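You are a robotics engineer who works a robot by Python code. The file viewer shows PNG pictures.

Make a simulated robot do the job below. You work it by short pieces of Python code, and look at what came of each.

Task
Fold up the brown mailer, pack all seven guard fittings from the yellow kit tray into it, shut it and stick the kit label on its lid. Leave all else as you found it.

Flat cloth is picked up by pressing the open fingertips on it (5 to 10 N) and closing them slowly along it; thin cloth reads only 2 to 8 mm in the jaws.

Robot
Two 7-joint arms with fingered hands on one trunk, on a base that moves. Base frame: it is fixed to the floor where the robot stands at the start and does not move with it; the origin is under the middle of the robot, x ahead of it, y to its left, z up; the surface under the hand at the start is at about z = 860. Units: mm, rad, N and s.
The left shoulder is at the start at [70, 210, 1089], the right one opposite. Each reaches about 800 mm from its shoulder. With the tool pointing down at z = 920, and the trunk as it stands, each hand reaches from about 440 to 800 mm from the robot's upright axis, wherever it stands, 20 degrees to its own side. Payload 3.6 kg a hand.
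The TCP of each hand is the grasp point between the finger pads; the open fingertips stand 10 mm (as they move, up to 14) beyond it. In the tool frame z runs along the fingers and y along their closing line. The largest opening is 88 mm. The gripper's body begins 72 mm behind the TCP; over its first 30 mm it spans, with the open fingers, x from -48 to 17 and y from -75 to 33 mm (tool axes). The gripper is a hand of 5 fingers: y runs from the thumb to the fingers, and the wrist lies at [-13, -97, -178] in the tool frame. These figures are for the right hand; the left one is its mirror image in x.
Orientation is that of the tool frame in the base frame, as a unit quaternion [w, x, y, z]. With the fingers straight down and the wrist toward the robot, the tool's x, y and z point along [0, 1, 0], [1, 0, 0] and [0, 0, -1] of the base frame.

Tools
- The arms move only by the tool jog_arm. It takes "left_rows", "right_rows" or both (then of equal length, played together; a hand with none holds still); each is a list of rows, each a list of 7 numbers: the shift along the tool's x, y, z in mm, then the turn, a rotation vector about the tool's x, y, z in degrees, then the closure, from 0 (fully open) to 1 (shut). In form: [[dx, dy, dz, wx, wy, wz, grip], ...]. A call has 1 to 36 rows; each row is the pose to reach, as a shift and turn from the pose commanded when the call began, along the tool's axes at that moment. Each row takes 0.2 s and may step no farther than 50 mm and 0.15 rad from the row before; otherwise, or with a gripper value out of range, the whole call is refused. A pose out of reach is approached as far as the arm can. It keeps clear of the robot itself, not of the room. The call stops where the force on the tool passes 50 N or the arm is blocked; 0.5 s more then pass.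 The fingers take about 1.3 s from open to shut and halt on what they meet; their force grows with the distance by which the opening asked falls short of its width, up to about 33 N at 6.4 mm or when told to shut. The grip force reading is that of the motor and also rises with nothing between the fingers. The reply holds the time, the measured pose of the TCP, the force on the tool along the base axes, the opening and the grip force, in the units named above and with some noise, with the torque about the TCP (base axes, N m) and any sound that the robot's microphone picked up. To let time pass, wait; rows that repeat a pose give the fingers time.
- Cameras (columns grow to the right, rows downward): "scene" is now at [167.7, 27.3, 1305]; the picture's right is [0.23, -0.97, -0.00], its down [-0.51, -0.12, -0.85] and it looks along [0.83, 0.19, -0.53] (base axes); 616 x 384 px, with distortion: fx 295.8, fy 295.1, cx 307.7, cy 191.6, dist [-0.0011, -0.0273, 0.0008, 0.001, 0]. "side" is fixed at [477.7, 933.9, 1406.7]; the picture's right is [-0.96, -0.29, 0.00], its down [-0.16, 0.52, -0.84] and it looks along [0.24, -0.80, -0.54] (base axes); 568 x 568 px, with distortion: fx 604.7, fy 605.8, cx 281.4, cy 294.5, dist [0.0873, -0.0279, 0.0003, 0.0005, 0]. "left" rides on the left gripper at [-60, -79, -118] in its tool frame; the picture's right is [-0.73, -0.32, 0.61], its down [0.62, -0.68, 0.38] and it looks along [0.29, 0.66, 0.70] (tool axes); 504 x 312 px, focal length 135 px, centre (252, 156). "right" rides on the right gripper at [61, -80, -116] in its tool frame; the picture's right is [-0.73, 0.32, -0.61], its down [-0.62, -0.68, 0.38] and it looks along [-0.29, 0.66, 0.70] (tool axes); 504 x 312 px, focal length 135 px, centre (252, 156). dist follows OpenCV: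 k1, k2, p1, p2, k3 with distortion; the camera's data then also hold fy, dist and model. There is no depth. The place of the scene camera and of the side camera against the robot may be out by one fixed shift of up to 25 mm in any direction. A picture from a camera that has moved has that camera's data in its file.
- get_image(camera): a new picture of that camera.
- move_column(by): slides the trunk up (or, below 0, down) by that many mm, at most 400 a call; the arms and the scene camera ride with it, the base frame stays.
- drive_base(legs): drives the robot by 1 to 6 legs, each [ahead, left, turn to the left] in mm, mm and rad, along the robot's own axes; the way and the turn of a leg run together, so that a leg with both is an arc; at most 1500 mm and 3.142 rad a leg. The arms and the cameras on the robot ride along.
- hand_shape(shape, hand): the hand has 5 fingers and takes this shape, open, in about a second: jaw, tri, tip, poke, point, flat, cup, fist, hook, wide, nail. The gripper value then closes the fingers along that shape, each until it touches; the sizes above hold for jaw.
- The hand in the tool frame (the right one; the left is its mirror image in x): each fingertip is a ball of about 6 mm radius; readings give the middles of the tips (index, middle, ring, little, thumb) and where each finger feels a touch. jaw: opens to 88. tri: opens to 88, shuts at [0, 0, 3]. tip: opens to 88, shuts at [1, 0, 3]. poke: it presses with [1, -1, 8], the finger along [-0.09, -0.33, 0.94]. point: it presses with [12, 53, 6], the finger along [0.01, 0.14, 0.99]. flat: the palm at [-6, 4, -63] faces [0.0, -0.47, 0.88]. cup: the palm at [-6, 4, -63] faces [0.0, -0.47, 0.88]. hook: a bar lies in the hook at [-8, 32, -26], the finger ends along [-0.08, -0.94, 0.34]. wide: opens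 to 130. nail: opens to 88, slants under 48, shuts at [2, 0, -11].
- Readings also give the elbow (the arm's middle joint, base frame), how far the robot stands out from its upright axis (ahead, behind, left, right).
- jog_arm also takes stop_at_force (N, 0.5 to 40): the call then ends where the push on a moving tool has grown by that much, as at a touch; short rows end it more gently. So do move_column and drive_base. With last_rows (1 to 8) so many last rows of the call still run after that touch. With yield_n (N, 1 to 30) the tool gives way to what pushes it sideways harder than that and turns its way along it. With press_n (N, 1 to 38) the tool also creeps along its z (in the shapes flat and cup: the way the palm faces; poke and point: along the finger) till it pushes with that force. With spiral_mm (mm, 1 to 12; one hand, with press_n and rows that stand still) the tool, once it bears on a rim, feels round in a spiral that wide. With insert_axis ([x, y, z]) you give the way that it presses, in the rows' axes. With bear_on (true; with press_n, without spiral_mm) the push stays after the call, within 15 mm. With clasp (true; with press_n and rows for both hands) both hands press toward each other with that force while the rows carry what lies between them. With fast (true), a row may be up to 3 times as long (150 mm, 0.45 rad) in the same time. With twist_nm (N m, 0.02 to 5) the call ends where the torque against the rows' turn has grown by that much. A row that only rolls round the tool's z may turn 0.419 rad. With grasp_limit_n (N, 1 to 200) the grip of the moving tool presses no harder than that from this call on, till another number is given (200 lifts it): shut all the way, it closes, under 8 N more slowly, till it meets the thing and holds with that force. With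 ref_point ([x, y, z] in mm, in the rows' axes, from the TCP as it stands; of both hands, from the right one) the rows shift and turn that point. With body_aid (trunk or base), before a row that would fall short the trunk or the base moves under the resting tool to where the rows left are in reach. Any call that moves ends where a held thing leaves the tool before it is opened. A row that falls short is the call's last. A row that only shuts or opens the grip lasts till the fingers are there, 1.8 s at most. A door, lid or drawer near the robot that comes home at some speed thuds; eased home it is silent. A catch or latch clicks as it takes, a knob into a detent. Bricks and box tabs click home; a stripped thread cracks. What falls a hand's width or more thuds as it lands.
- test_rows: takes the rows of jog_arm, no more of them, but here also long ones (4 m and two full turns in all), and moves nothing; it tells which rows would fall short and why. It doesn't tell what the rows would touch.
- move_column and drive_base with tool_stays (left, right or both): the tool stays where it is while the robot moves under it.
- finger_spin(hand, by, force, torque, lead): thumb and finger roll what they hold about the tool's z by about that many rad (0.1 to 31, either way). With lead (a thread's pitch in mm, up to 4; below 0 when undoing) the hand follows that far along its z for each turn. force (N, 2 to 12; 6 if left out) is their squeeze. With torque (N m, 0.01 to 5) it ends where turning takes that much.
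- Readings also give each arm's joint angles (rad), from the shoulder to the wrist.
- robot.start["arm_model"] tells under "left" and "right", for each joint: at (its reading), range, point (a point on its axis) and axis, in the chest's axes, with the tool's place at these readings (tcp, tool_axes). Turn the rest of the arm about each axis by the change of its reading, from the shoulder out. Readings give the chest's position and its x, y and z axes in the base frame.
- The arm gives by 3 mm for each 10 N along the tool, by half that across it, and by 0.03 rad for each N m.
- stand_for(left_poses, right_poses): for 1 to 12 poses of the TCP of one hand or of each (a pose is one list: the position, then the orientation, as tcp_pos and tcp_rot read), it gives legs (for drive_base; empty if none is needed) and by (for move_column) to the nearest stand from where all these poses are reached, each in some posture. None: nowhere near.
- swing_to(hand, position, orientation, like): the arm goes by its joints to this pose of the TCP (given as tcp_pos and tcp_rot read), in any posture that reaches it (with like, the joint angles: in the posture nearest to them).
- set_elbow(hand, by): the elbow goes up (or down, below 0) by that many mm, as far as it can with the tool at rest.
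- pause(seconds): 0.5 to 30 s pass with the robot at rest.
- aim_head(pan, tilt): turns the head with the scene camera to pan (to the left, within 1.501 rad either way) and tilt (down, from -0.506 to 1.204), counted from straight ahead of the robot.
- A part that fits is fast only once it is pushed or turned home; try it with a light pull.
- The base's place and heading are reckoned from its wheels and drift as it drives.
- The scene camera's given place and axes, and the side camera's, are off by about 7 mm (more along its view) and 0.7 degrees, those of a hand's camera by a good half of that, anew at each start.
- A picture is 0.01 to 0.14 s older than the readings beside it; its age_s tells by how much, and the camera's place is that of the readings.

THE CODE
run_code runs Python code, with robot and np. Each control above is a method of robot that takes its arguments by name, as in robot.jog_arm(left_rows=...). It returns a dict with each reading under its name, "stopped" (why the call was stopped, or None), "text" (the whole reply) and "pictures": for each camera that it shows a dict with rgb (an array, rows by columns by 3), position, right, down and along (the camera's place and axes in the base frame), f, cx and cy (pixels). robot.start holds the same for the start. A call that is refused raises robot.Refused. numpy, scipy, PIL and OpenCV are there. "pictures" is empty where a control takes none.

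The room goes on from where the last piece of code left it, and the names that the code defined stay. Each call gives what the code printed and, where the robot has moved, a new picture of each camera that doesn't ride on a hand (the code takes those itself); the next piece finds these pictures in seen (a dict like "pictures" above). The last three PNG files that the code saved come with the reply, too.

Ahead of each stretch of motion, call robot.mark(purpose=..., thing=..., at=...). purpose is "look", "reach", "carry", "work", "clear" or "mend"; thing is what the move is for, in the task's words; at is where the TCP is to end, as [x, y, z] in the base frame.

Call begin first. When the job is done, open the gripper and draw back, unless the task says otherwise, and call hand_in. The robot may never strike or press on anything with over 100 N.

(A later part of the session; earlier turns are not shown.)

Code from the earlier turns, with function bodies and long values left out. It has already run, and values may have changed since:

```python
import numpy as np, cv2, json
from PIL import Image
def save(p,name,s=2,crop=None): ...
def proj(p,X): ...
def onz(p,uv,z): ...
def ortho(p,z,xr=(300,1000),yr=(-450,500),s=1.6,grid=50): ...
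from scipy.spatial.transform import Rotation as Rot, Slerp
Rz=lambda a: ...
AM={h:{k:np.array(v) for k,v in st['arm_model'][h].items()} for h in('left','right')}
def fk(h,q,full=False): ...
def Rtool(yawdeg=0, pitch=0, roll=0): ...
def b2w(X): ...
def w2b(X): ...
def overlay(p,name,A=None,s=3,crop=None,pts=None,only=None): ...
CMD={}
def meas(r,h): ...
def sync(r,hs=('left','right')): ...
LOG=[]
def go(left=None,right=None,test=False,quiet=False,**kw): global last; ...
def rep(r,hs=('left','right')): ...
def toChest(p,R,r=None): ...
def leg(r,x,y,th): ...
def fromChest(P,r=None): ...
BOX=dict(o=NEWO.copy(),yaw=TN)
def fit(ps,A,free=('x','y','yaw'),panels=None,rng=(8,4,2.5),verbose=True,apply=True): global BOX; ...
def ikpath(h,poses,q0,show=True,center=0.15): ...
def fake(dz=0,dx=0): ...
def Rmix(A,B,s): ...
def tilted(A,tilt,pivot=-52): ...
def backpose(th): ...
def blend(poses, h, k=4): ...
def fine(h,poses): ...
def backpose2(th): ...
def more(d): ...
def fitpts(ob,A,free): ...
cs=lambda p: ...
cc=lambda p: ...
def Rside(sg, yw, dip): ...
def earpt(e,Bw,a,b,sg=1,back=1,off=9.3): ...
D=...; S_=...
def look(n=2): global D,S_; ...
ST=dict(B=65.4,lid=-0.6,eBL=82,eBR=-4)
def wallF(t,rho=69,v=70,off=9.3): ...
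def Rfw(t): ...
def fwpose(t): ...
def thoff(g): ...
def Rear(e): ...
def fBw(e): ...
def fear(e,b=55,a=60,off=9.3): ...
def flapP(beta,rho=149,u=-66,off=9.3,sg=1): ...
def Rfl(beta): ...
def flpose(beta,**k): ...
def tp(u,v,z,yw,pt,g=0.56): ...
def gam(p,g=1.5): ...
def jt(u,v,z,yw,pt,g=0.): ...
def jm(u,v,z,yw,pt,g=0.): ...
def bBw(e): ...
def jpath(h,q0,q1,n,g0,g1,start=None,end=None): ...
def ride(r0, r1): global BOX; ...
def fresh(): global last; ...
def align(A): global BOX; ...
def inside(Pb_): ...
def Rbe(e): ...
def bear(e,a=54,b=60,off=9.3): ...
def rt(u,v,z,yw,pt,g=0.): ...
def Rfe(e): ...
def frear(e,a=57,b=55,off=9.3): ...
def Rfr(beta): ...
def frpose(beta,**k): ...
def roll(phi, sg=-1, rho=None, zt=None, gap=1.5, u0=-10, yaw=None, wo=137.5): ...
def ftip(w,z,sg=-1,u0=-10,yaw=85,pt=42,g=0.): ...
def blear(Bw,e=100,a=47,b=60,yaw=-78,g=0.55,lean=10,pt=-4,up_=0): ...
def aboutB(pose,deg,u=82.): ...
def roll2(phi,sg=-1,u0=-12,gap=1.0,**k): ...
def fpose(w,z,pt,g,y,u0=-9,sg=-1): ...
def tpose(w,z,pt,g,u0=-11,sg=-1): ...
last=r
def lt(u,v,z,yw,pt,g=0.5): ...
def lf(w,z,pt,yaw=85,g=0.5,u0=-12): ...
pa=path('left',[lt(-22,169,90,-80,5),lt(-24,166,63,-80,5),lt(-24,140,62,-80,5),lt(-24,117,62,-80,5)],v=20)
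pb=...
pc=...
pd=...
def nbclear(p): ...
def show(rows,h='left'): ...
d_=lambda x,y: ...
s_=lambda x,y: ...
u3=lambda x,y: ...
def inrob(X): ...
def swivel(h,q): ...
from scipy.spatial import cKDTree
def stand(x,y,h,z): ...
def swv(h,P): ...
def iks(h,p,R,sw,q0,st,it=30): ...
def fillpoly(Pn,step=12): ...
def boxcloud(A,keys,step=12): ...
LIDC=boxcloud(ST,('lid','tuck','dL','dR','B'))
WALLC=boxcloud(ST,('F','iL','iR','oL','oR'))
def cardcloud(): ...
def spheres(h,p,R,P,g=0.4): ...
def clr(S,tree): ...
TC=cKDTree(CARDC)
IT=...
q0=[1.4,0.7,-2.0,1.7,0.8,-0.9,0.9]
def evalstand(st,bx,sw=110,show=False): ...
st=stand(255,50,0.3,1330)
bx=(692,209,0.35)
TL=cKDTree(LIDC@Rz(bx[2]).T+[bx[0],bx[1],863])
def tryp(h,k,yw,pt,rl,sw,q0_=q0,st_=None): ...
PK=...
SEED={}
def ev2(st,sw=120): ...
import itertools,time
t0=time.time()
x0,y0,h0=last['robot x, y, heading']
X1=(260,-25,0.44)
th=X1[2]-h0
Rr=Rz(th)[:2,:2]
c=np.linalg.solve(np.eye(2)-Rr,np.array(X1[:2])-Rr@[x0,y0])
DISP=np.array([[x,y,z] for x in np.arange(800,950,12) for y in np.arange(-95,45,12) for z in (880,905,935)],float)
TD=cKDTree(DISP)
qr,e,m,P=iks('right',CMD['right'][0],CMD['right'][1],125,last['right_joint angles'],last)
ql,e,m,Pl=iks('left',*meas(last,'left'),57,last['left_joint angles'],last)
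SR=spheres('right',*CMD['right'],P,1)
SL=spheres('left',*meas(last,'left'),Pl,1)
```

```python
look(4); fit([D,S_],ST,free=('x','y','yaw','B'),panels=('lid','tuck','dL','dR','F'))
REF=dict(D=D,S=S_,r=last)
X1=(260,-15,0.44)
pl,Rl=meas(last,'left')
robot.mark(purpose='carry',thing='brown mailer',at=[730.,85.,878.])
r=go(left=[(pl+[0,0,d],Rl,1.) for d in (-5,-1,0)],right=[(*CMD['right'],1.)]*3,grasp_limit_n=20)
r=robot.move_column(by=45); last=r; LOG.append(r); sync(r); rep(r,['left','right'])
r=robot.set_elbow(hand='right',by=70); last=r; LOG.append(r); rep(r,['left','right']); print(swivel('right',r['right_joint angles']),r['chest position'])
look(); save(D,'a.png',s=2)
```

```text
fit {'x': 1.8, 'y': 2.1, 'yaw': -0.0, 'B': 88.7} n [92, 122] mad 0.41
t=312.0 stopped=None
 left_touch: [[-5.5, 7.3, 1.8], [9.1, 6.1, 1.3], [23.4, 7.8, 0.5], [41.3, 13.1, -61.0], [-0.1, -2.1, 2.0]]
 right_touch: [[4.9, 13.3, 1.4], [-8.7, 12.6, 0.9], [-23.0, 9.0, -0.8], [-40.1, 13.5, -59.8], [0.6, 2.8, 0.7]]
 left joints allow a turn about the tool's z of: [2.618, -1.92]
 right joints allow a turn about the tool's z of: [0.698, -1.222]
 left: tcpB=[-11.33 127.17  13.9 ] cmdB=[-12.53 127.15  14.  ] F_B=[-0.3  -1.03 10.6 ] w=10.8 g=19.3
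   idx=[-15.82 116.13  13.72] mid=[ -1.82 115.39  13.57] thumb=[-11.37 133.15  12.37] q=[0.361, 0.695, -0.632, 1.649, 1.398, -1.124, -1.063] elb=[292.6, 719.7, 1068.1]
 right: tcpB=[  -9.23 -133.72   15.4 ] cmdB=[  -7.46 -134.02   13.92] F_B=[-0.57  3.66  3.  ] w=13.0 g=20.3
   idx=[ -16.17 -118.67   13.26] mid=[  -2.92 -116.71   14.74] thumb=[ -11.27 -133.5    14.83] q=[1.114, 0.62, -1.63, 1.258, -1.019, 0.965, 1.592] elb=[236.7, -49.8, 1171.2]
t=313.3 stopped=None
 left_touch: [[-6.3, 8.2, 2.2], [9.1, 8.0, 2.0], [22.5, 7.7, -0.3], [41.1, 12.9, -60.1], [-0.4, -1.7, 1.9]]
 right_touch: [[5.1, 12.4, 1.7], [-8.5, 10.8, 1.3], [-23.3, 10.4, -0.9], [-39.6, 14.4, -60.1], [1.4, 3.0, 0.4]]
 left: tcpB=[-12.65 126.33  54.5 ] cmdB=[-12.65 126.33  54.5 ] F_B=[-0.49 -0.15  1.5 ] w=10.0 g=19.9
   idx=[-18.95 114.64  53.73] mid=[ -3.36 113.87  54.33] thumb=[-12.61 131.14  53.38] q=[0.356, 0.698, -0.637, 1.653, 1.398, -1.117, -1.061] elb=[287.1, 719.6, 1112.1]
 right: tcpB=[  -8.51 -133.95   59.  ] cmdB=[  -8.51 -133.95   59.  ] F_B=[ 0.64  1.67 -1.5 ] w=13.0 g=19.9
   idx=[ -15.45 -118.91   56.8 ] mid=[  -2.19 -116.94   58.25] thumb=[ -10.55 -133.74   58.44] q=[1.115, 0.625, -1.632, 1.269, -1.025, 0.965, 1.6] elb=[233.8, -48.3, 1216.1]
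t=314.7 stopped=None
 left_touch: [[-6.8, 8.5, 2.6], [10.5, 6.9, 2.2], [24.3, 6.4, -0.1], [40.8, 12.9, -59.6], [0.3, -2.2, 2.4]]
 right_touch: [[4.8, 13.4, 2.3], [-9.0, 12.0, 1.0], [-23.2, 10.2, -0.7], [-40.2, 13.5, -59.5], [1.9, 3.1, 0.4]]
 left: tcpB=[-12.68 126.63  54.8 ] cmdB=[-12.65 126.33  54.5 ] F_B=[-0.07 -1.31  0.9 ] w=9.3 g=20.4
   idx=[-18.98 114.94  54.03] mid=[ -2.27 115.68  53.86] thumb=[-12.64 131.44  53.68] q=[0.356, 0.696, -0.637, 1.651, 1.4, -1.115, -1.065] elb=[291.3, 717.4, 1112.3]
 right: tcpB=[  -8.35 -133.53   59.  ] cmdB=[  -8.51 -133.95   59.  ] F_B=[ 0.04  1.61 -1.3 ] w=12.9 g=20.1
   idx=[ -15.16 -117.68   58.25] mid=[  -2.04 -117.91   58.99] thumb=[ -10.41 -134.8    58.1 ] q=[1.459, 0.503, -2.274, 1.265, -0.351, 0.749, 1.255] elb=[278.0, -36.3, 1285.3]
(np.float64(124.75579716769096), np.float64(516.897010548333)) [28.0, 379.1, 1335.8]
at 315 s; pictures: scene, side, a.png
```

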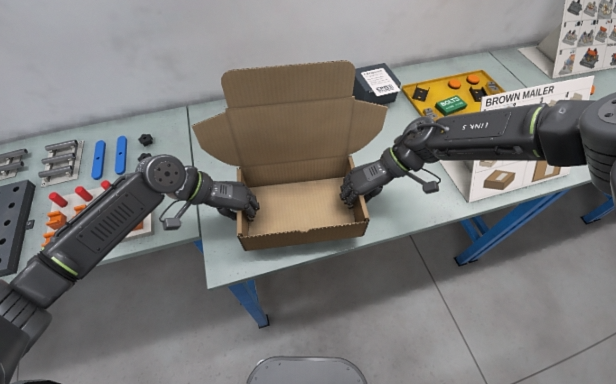

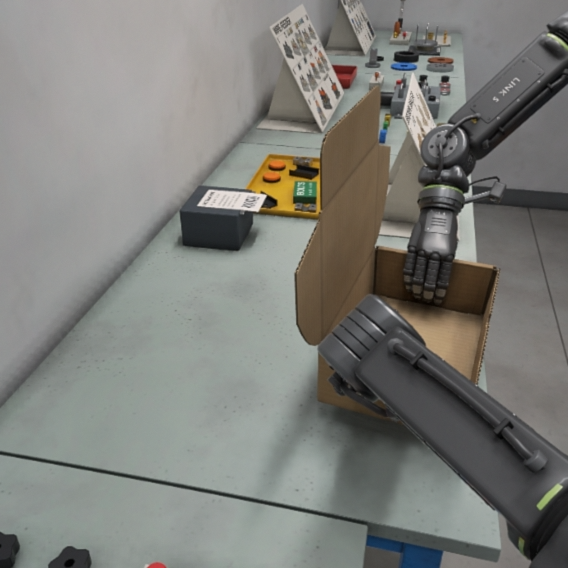

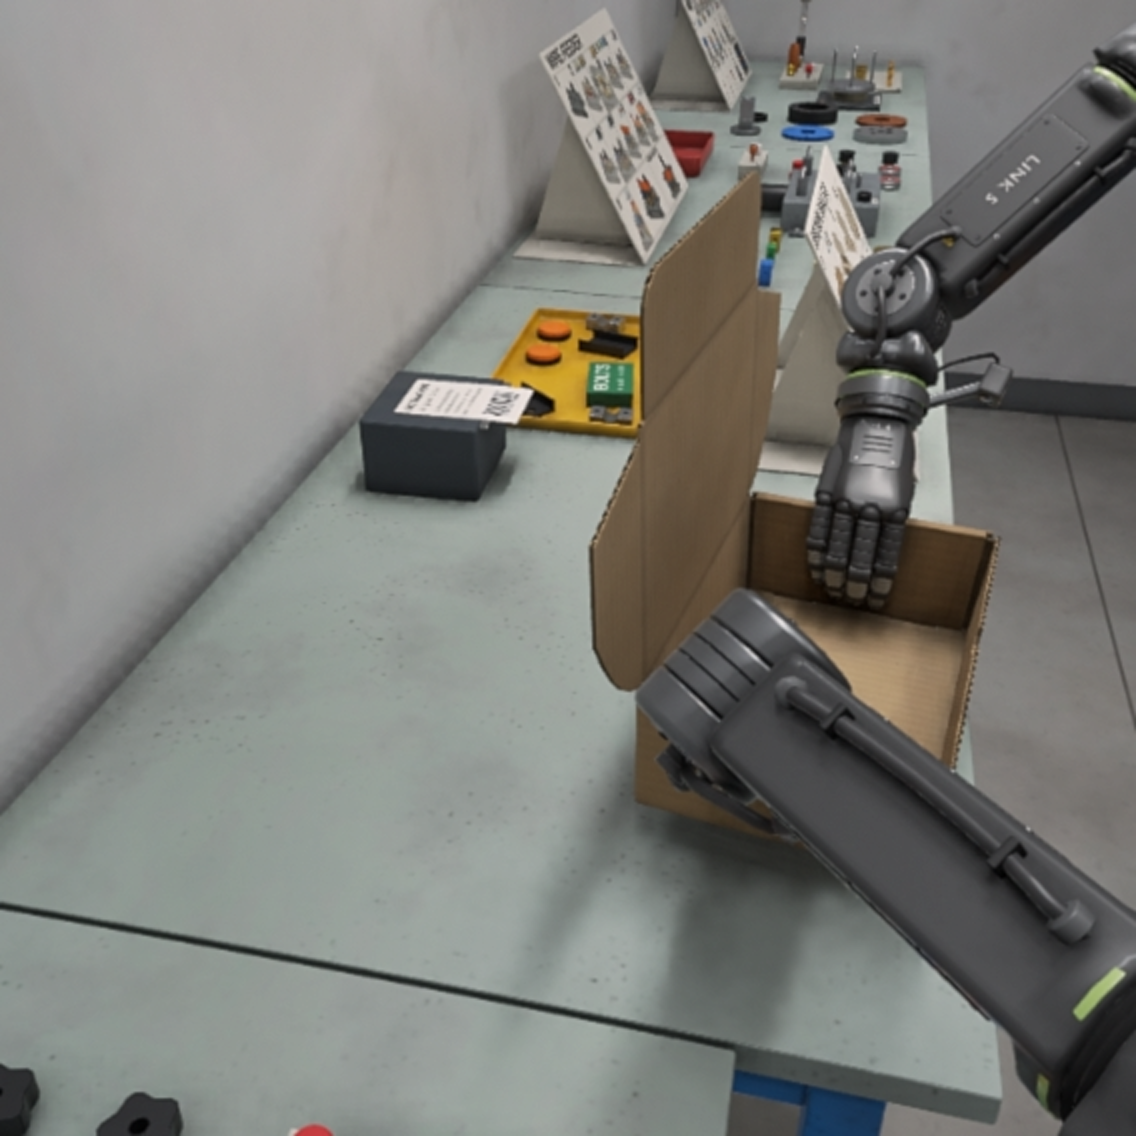

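```python
r0=last
lg=leg(last,*X1); print(lg)
r=robot.drive_base(legs=[lg]); last=r; LOG.append(r); ride(r0,r); rep(r,['left','right']); print(r['robot x, y, heading'],r['chest position'],BOX)
look(3); save(D,'a.png',s=2); save(S_,'b.png',s=2)
```

```text
[199.9739581376283, -423.3748829757042, 0.6819999999999999]
t=318.0 stopped=None
 left_touch: [[-3.5, 7.6, 1.7], [9.3, 7.0, 1.9], [23.1, 6.8, 0.1], [40.9, 13.1, -60.0], [-0.1, -2.4, 2.2]]
 right_touch: [[4.2, 13.0, 0.8], [-8.6, 10.8, 0.8], [-23.3, 10.1, -1.1], [-40.8, 14.4, -60.2], [1.5, 2.5, 1.1]]
 left: tcpB=[-11.75 124.42  54.  ] cmdB=[-35.07 278.07  54.5 ] F_B=[-0.44 -1.39  0.4 ] w=9.3 g=20.1
   idx=[-15.46 112.96  52.99] mid=[ -3.26 113.34  52.99] thumb=[-11.43 130.79  52.42] q=[0.354, 0.696, -0.635, 1.649, 1.398, -1.114, -1.063] elb=[248.8, 407.7, 1112.1]
 right: tcpB=[  -6.8  -136.96   57.9 ] cmdB=[-196.33   73.72   59.  ] F_B=[ 0.46  1.97 -2.5 ] w=13.1 g=19.3
   idx=[ -12.65 -121.42   57.4 ] mid=[  -0.48 -121.35   57.88] thumb=[  -8.86 -138.23   57.  ] q=[1.457, 0.504, -2.272, 1.265, -0.351, 0.75, 1.257] elb=[715.2, -183.2, 1287.7]
[255.2, -22.4, 0.442] [260.2, -22.5, 1336.4] {'o': array([674.03, 203.89, 863.  ]), 'yaw': np.float64(0.5842338829035401)}
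at 318 s; pictures: scene, side, a.png, b.png
```

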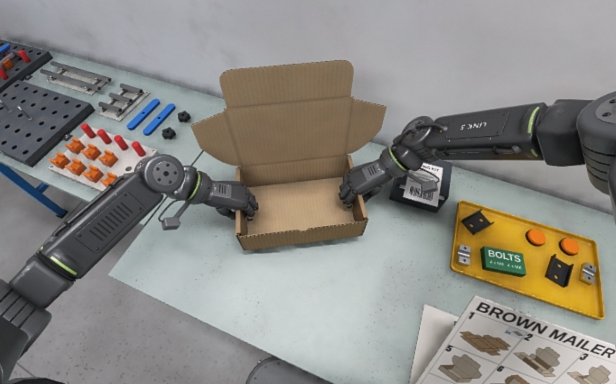

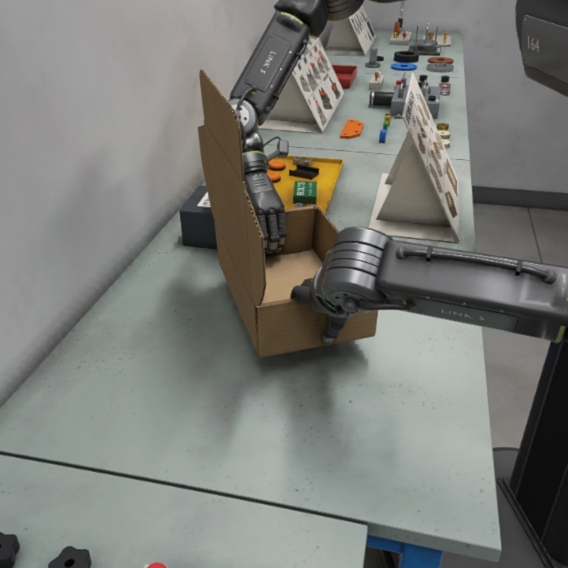

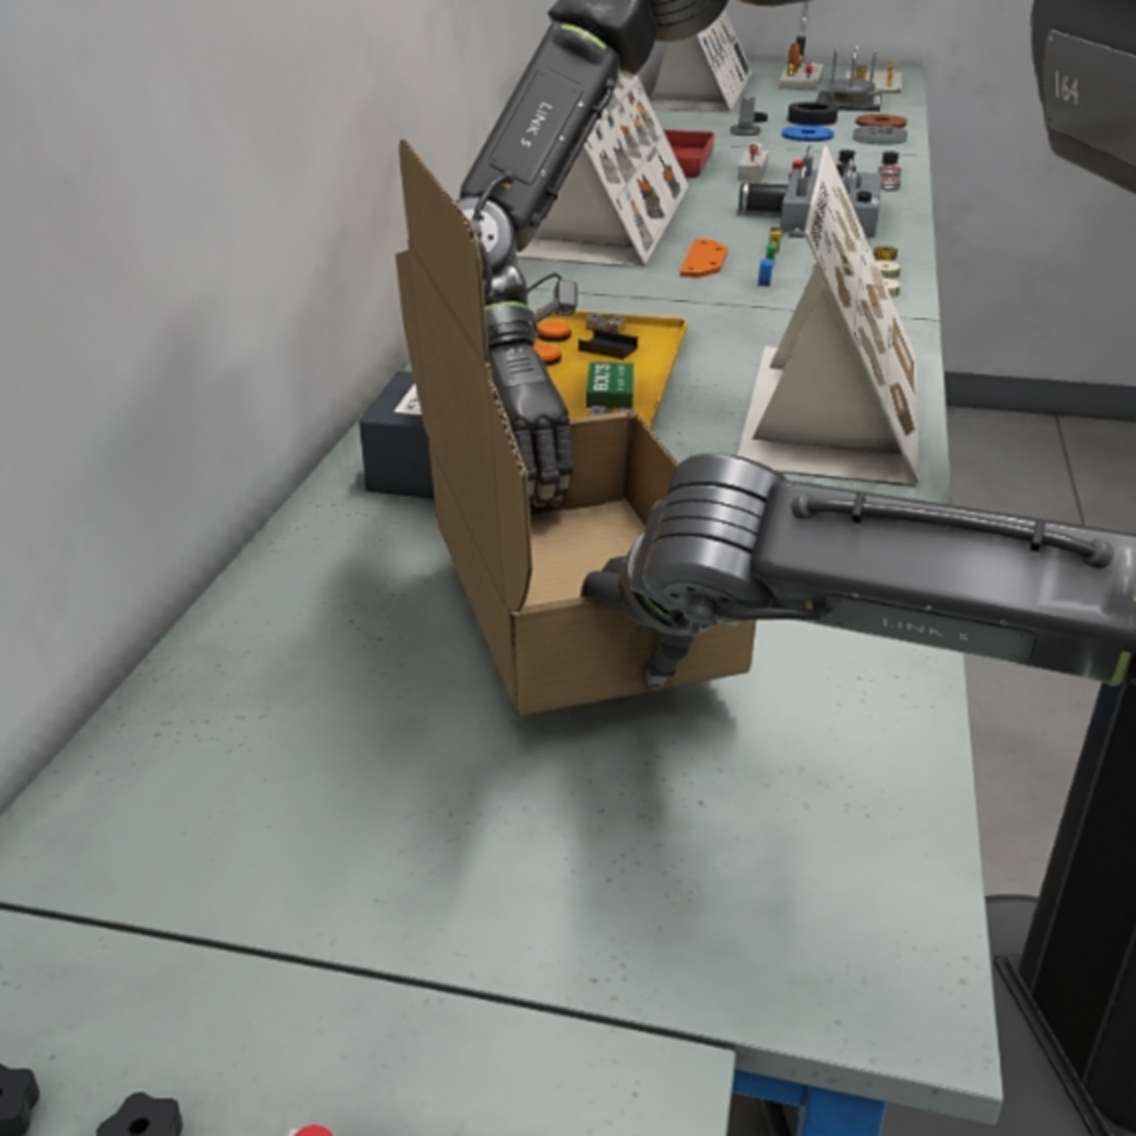

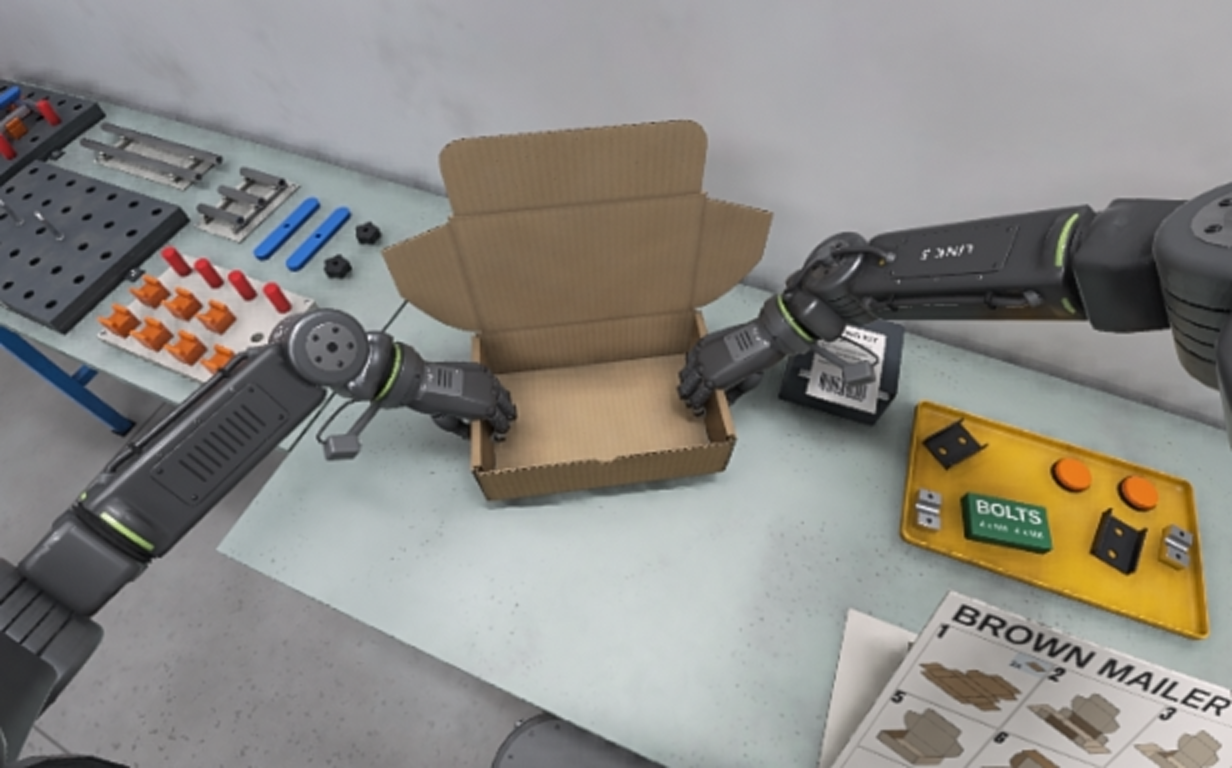

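```python
g_=robot.get_image(camera='scene'); print([k for k in g_.keys()]); 
look(10); S1=S_; D1=D
print(S_['position'],S_['raw']['position'])
a=ortho(S_,876,xr=(680,960),yr=(-500,-110),s=3.6,grid=20); Image.fromarray(a).save('a.png')
save(S_,'b.png',s=8,crop=(440,190,616,330))
save(S_,'c.png',s=10,crop=(380,145,470,225))
```

```text
['stopped', 'text', 'taken', 'pictures']
[ 381.88   34.76 1500.19] [ 386.6   37.6 1506.5]
at 318 s; pictures: a.png, b.png, c.png
```

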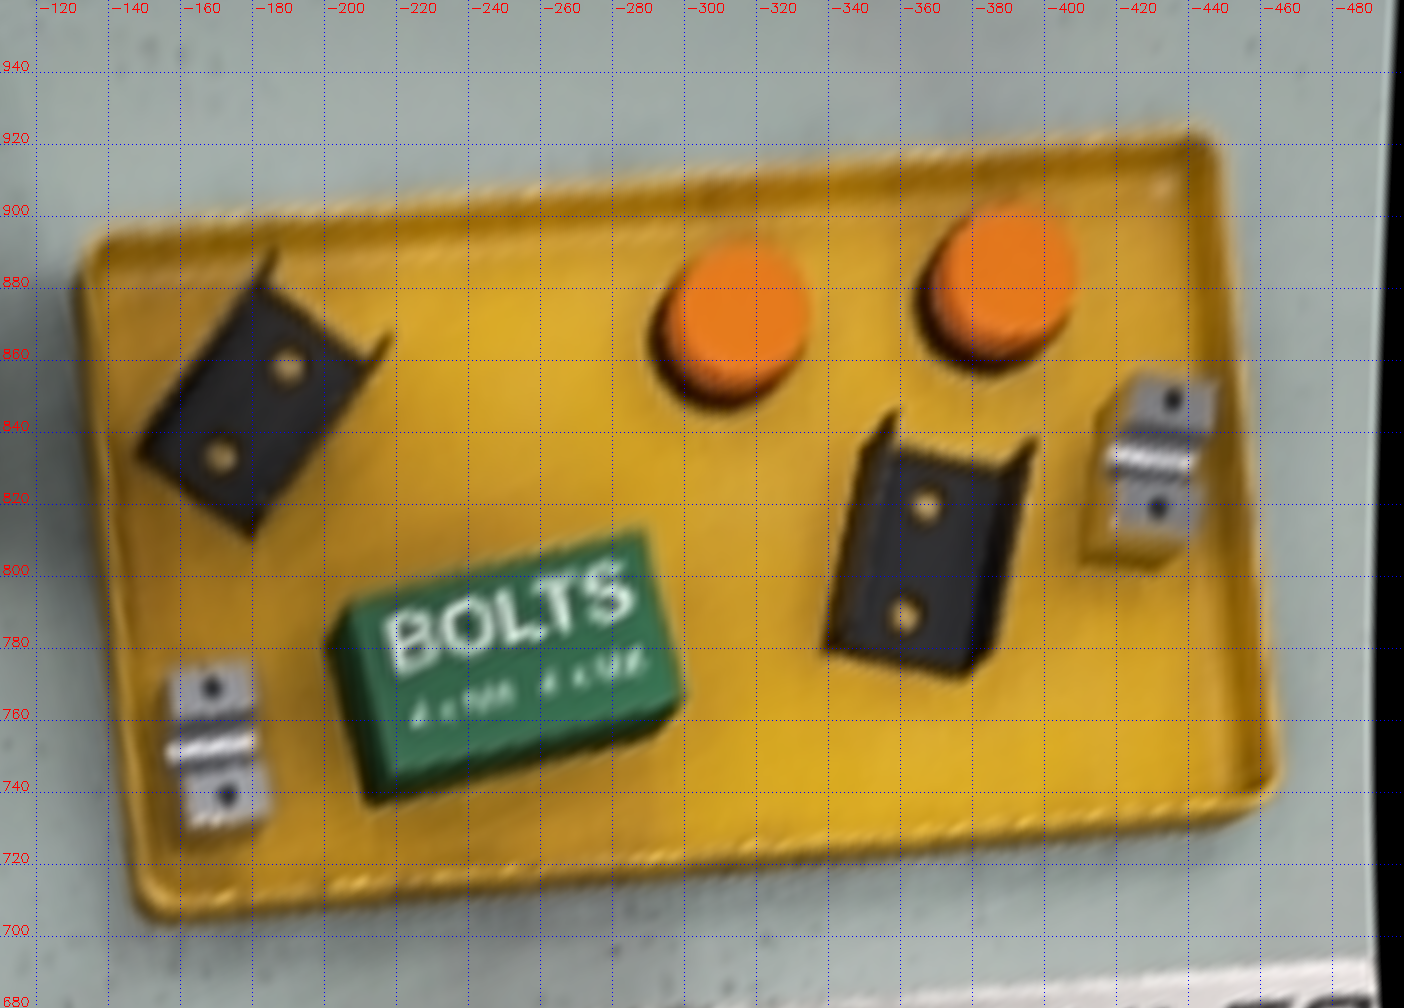

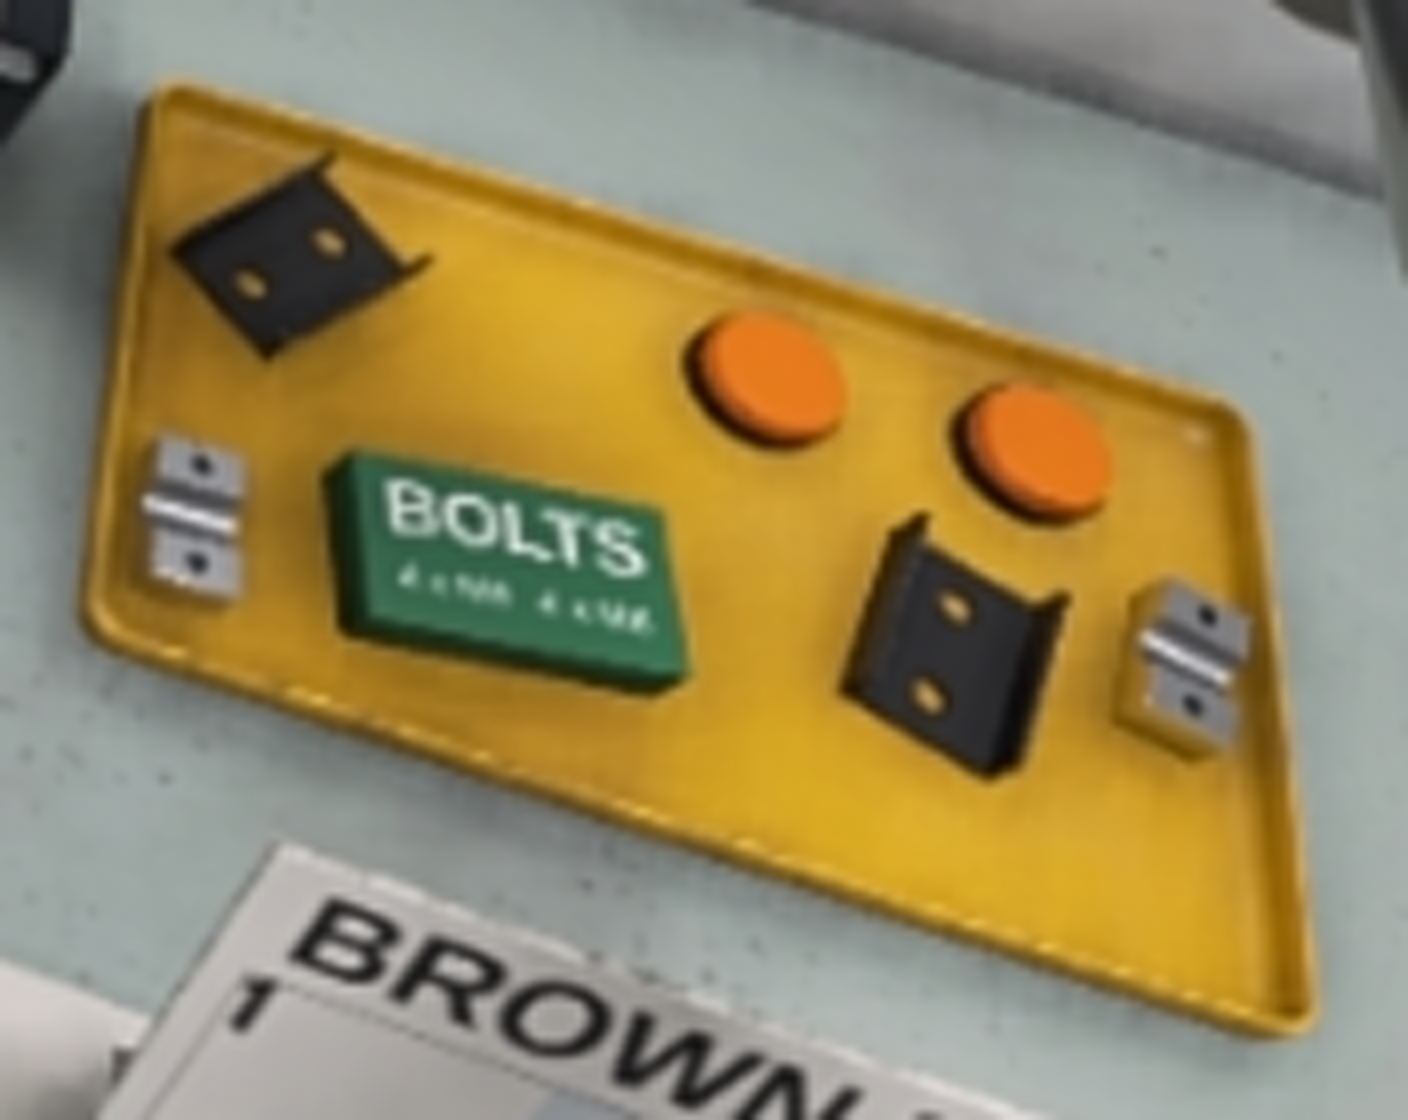

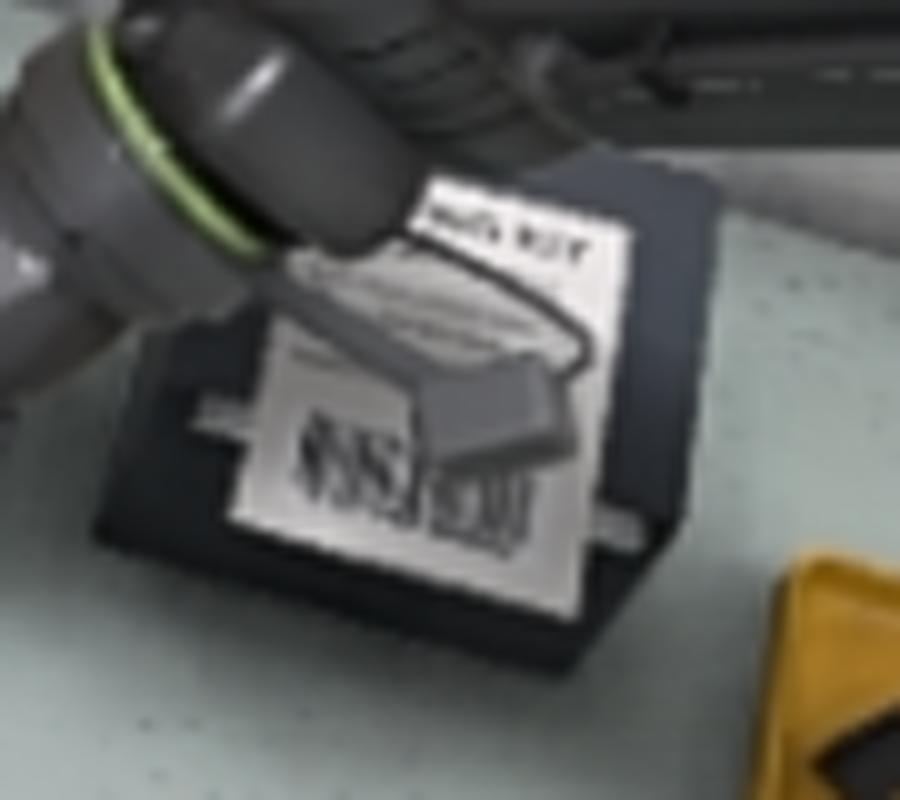

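```python
def simq(h,rows,q0,st,start,Wt=np.ones(7),lim=0.15,lam=1e-3,sub=3):
    q=np.array(q0,float); lo,hi=AM[h]['range'].T; out=[]; prev=start
    for p1,R1,g in rows:
        for s in np.arange(1,sub+1)/sub:
            p,R=toChest(prev[0]*(1-s)+p1*s,prev[1]@Rot.from_rotvec(Rot.from_matrix(prev[1].T@R1).as_rotvec()*s).as_matrix(),st)
            for it in range(3):
                pp,Rr,P,A=fk(h,q,True); e=np.r_[(p-pp)/300,Rot.from_matrix(R@Rr.T).as_rotvec()]; J=np.vstack([np.cross(A,pp-P).T/300,A.T])*Wt
                Jp=J.T@np.linalg.inv(J@J.T+lam*np.eye(6)); u=(q-(lo+hi)/2)/((hi-lo)/2)
                dq=Wt*(Jp@e-(lim if it==0 else 0)*(np.eye(7)-np.linalg.pinv(J)@J)@(u**5/((hi-lo)/2))/sub)
                q=np.clip(q+dq*min(1,0.3/(np.abs(dq).max()+1e-9)),lo+.01,hi-.01)
        pp,Rr,P,A=fk(h,q,True); out.append((q.copy(),np.linalg.norm(p-pp)+300*Rot.from_matrix(R@Rr.T).magnitude(),fromChest(P,st))); prev=(p1,R1)
    return out
L_={x['time_s']:x for x in LOG}
seq=[(287.9,291.0,pa),(291.0,295.3,pb),(295.3,298.3,pc),(298.3,300.8,pd)]
for lim in (0,0.05,0.15,0.4):
    print('lim',lim)
    for a,b,rows in seq:
        o=simq('left',rows,L_[a]['left_joint angles'],L_[a],meas(L_[a],'left'),lim=lim)
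        print('  ',o[-1][0].round(2),round(swivel('left',o[-1][0])[0]),'| real',np.round(L_[b]['left_joint angles'],2),round(swivel('left',L_[b]['left_joint angles'])[0]),'from',round(swivel('left',L_[a]['left_joint angles'])[0]))
```

```text
lim 0
   [ 1.63  0.76 -2.34  1.86  1.86 -0.15 -0.55] 121 | real [ 1.51  0.84 -2.15  1.87  1.67 -0.28 -0.45] 112 from 103
   [ 2.25  2.16 -2.56  1.96  2.85 -0.47 -2.19] 85 | real [-0.58  0.57  0.31  1.82  2.06 -0.8  -1.6 ] 63 from 112
   [ 0.18  0.63 -0.31  1.61  1.94 -1.14 -1.43] 47 | real [ 0.18  0.63 -0.31  1.61  1.95 -1.14 -1.44] 48 from 63
   [ 0.3   0.65 -0.53  1.59  1.62 -1.08 -1.25] 52 | real [ 0.3   0.64 -0.52  1.58  1.63 -1.09 -1.27] 52 from 48
lim 0.05
   [ 1.61  0.77 -2.31  1.86  1.81 -0.17 -0.51] 120 | real [ 1.51  0.84 -2.15  1.87  1.67 -0.28 -0.45] 112 from 103
   [ 2.25  2.17 -2.56  1.96  2.85 -0.47 -2.19] 85 | real [-0.58  0.57  0.31  1.82  2.06 -0.8  -1.6 ] 63 from 112
   [ 0.18  0.63 -0.32  1.61  1.94 -1.14 -1.43] 48 | real [ 0.18  0.63 -0.31  1.61  1.95 -1.14 -1.44] 48 from 63
   [ 0.31  0.66 -0.56  1.59  1.64 -1.07 -1.26] 53 | real [ 0.3   0.64 -0.52  1.58  1.63 -1.09 -1.27] 52 from 48
lim 0.15
   [ 1.56  0.8  -2.24  1.86  1.73 -0.22 -0.46] 116 | real [ 1.51  0.84 -2.15  1.87  1.67 -0.28 -0.45] 112 from 103
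   [ 1.22  1.44 -2.29  1.6   2.85 -0.8  -2.99] 141 | real [-0.58  0.57  0.31  1.82  2.06 -0.8  -1.6 ] 63 from 112
   [ 0.18  0.63 -0.32  1.61  1.95 -1.13 -1.43] 48 | real [ 0.18  0.63 -0.31  1.61  1.95 -1.14 -1.44] 48 from 63
   [ 0.33  0.68 -0.59  1.59  1.67 -1.04 -1.26] 55 | real [ 0.3   0.64 -0.52  1.58  1.63 -1.09 -1.27] 52 from 48
lim 0.4
   [ 1.44  0.86 -2.06  1.86  1.61 -0.32 -0.42] 109 | real [ 1.51  0.84 -2.15  1.87  1.67 -0.28 -0.45] 112 from 103
   [ 0.97  1.45 -2.08  1.53  2.85 -0.94 -2.86] 144 | real [-0.58  0.57  0.31  1.82  2.06 -0.8  -1.6 ] 63 from 112
   [ 0.19  0.65 -0.34  1.61  1.97 -1.11 -1.44] 49 | real [ 0.18  0.63 -0.31  1.61  1.95 -1.14 -1.44] 48 from 63
   [ 0.36  0.72 -0.66  1.59  1.72 -0.99 -1.27] 59 | real [ 0.3   0.64 -0.52  1.58  1.63 -1.09 -1.27] 52 from 48
at 318 s; pictures: none, as the robot has not moved
```

```python
def simq(h,rows,q0,st,start,m0=0.6,k=0.3,pw=1,lam=1e-3,sub=3):
    q=np.array(q0,float); lo,hi=AM[h]['range'].T; out=[]; prev=start
    for p1,R1,g in rows:
        for s in np.arange(1,sub+1)/sub:
            p,R=toChest(prev[0]*(1-s)+p1*s,prev[1]@Rot.from_rotvec(Rot.from_matrix(prev[1].T@R1).as_rotvec()*s).as_matrix(),st)
            for it in range(3):
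                pp,Rr,P,A=fk(h,q,True); e=np.r_[(p-pp)/300,Rot.from_matrix(R@Rr.T).as_rotvec()]; J=np.vstack([np.cross(A,pp-P).T/300,A.T])
                Jp=J.T@np.linalg.inv(J@J.T+lam*np.eye(6)); gr=np.maximum(0,1-(q-lo)/m0)**pw-np.maximum(0,1-(hi-q)/m0)**pw
                dq=Jp@e+(k if it==0 else 0)*(np.eye(7)-np.linalg.pinv(J)@J)@gr/sub
                q=np.clip(q+dq*min(1,0.3/(np.abs(dq).max()+1e-9)),lo+.01,hi-.01)
        pp,Rr,P,A=fk(h,q,True); out.append((q.copy(),np.linalg.norm(p-pp)+300*Rot.from_matrix(R@Rr.T).magnitude(),fromChest(P,st))); prev=(p1,R1)
    return out
for m0,k in itertools.product((0.3,0.45,0.6,0.8),(0.3,1,3)):
    res=[]
    for a,b,rows in seq:
        o=simq('left',rows+rows[-1:]*2,L_[a]['left_joint angles'],L_[a],meas(L_[a],'left'),m0=m0,k=k)
        res.append((round(swivel('left',o[-1][0])[0]),round(np.abs(o[-1][0]-L_[b]['left_joint angles']).max(),2)))
    print(m0,k,[(a,float(b)) for a,b in res])
```

```text
0.3 0.3 [(119, 0.14), (81, 2.87), (48, 0.01), (52, 0.02)]
0.3 1 [(118, 0.11), (73, 2.96), (49, 0.03), (53, 0.03)]
0.3 3 [(117, 0.11), (70, 2.99), (50, 0.03), (54, 0.04)]
0.45 0.3 [(113, 0.02), (81, 2.88), (54, 0.1), (60, 0.15)]
0.45 1 [(111, 0.04), (72, 2.97), (60, 0.2), (62, 0.2)]
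0.45 3 [(111, 0.04), (75, 2.94), (63, 0.26), (64, 0.24)]
0.6 0.3 [(107, 0.13), (140, 1.89), (58, 0.18), (66, 0.27)]
0.6 1 [(105, 0.19), (138, 1.65), (68, 0.36), (73, 0.42)]
0.6 3 [(105, 0.19), (132, 1.18), (70, 0.41), (75, 0.48)]
0.8 0.3 [(101, 0.29), (138, 1.76), (61, 0.23), (71, 0.38)]
0.8 1 [(98, 0.39), (136, 1.49), (66, 0.32), (83, 0.68)]
0.8 3 [(98, 0.39), (122, 1.05), (67, 0.34), (84, 0.71)]
at 318 s; pictures: none, as the robot has not moved
```

```python
import functools
simq=functools.partial(simq,m0=0.4,k=0.3)
# carry the commanded poses along with the drive
a0=r0['robot x, y, heading']; a1=last['robot x, y, heading']; d=a1[2]-a0[2]
for h in CMD: CMD[h]=(np.r_[np.array(a1[:2])+Rz(d)[:2,:2]@(CMD[h][0][:2]-a0[:2]),CMD[h][0][2]],Rz(d)@CMD[h][1])
print({h:w2b(CMD[h][0]).round(1) for h in CMD})
dyaw=-0.10; o=BOX['o'].copy(); S5=[.1,.32,.6,.83,.95,1,1]
def low(h,dz): 
    p,R=CMD[h]; return [(o+Rz(dyaw*min(1,s*1.1))@(p-o)-[0,0,dz*s],Rz(dyaw*min(1,s*1.1))@R,1.) for s in S5]
ll,rr=low('left',41),low('right',44)
go(left=ll,right=rr,test=True)
robot.mark(purpose='carry',thing='brown mailer',at=[float(x) for x in rr[-1][0]])
r=go(left=ll,right=rr,quiet=True); BOX['yaw']+=dyaw; rep(r,['left','right'])
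look(3); fit([S_],ST,free=('x','y','yaw','B'),panels=('lid','tuck','dL','dR','F'))
overlay(S_,'a.png',ST,s=4,crop=(170,40,420,280))
```

```text
{'left': array([-12.7, 126.3,  54.5]), 'right': array([  -8.5, -133.9,   59. ])}
every row is in reach
left fingertips at the last pose, as now bent (base frame): [[605.0, 297.0, 877.0], [617.0, 303.0, 877.0], [629.0, 309.0, 878.0], [641.0, 315.0, 889.0], [601.0, 314.0, 876.0]]
right fingertips at the last pose, as now bent (base frame): [[718.0, 91.0, 876.0], [730.0, 98.0, 876.0], [742.0, 105.0, 878.0], [751.0, 114.0, 888.0], [730.0, 78.0, 876.0]]
t=319.6 stopped=None
 left_touch: [[-4.3, 7.2, 2.2], [8.3, 7.8, 1.7], [22.4, 7.9, 0.0], [41.9, 13.4, -60.1], [0.3, -2.2, 2.1]]
 right_touch: [[4.0, 13.1, 2.1], [-8.5, 12.4, 1.6], [-23.1, 9.6, -0.6], [-39.3, 13.8, -60.1], [0.6, 3.0, 1.5]]
 left joints allow a turn about the tool's z of: [2.269, -2.269]
 right joints allow a turn about the tool's z of: [3.665, -4.538]
 left: tcpB=[-12.04 124.53  15.3 ] cmdB=[-12.65 126.33  13.5 ] F_B=[ 1.3  -2.04  3.  ] w=9.7 g=20.0
   idx=[-15.82 113.09  14.25] mid=[ -3.62 113.4   14.21] thumb=[-11.99 131.04  12.13] q=[0.415, 0.602, -0.679, 1.41, 1.443, -1.155, -1.306] elb=[277.7, 388.7, 1105.2]
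 right: tcpB=[  -8.   -135.66   16.  ] cmdB=[  -8.51 -133.95   15.  ] F_B=[0.28 0.75 2.6 ] w=13.3 g=19.7
   idx=[ -13.89 -120.14   15.42] mid=[  -0.24 -118.03   15.86] thumb=[ -10.75 -135.4    15.03] q=[1.333, 0.524, -2.225, 1.251, -0.372, 0.63, 1.257] elb=[707.2, -193.0, 1253.9]
fit {'x': 0.4, 'y': -2.4, 'yaw': 0.4, 'B': 88.7} n [128] mad 0.12
at 320 s; pictures: scene, side, a.png
```

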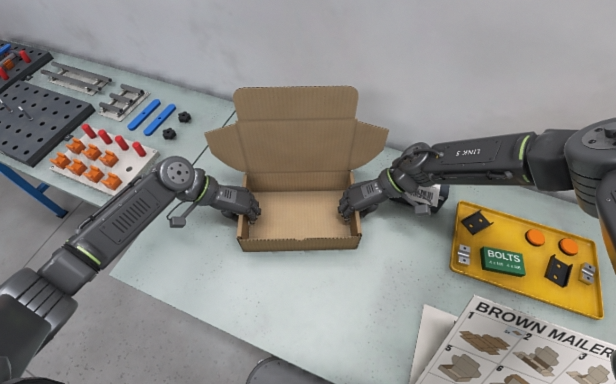

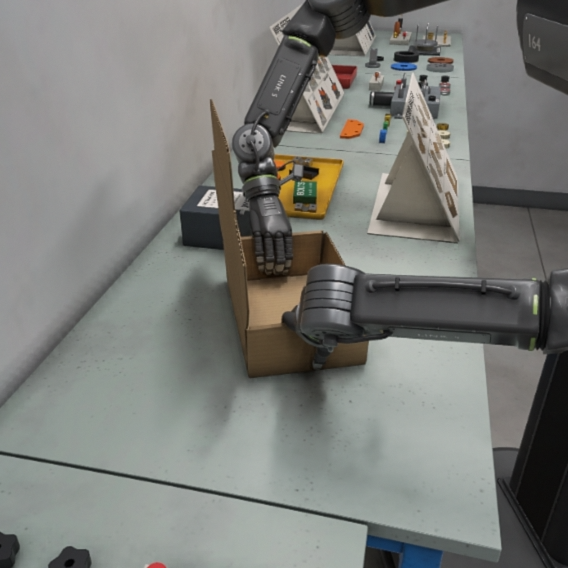

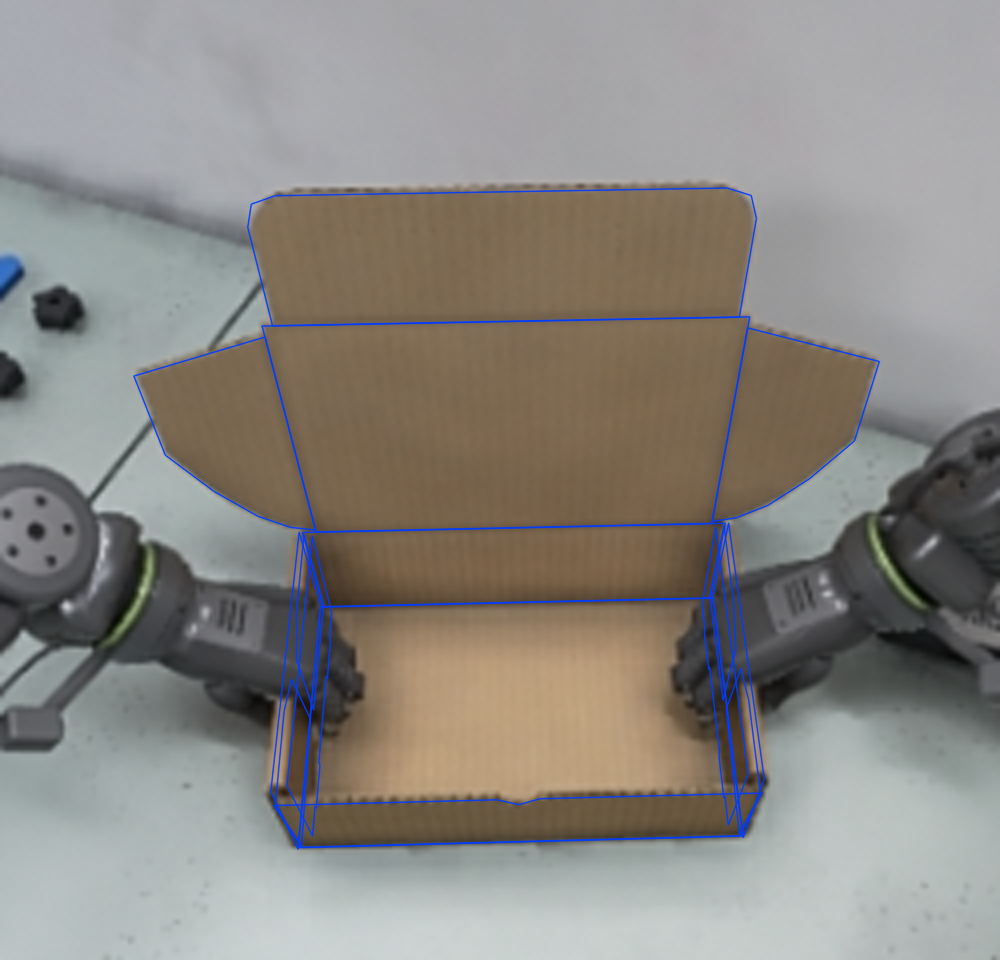

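```python
# re-align the side camera by points that both fixed cameras see
look(4)
o3=lambda px,py,z:onz(S1,proj(S1,np.array([[960-py/3.6,-110-px/3.6,876.]])),z)[0]
new={'d1':o3(738,313,875.5),'d2':o3(1005,275,875.5),'c1a':o3(212,688,879),'c1b':o3(227,795,879),'c2a':o3(1173,399,879)}
old={'d1':[870.7,-318,875.5],'d2':[880.8,-393.3,875.5],'c1a':[766.9,-171.8,879],'c1b':[736.8,-174.5,880],'c2a':[843.2,-438.5,878]}
for k in new: print(k,new[k].round(1),(new[k]-old[k]).round(1))
B1=dict(BOX); fit([D],dict(ST),free=('x','y','yaw'),panels=('lid','tuck','dL','dR','oL','B'),rng=(8,4,2.5)); print(B1['o']-BOX['o'],np.degrees(B1['yaw']-BOX['yaw'])); BOX=B1
ITEM={'bolts':(o3(517.5,656,882.7)[:2],14.4,50),'clamp1':(o3(219.5,741.5,879)[:2],8,46),'clamp2':(o3(1165.5,453,879)[:2],-7.8,46),
      'br1':(o3(255,412,865)[:2],54,40),'br2':(o3(916,560.5,865)[:2],78.8,40),'disc1':(o3(738,313,875.5)[:2],-70,40),'disc2':(o3(1005,275,875.5)[:2],-70,40)}
for k,v in ITEM.items(): print(k,v[0].round(1),v[1:])
```

```text
d1 [ 873.4 -315.3  875.5] [2.7 2.7 0. ]
d2 [ 884.  -389.5  875.5] [3.2 3.8 0. ]
c1a [ 767.  -167.9  879. ] [0.1 3.9 0. ]
c1b [ 737.4 -172.1  879. ] [ 0.6  2.4 -1. ]
c2a [ 846.9 -433.6  879. ] [3.7 4.9 1. ]
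fit {'x': 6.1, 'y': -2.3, 'yaw': -0.4} n [105] mad 0.95
[-6.49 -0.81  0.  ] 0.40088450300068407
bolts [ 773.5 -250.7] (14.4, 50)
clamp1 [ 752.2 -170. ] (8, 46)
clamp2 [ 832.  -431.5] (-7.8, 46)
br1 [ 853.7 -184.6] (54, 40)
br2 [ 811.7 -371.5] (78.8, 40)
disc1 [ 873.4 -315.3] (-70, 40)
disc2 [ 884.  -389.5] (-70, 40)
at 320 s; pictures: none, as the robot has not moved
```

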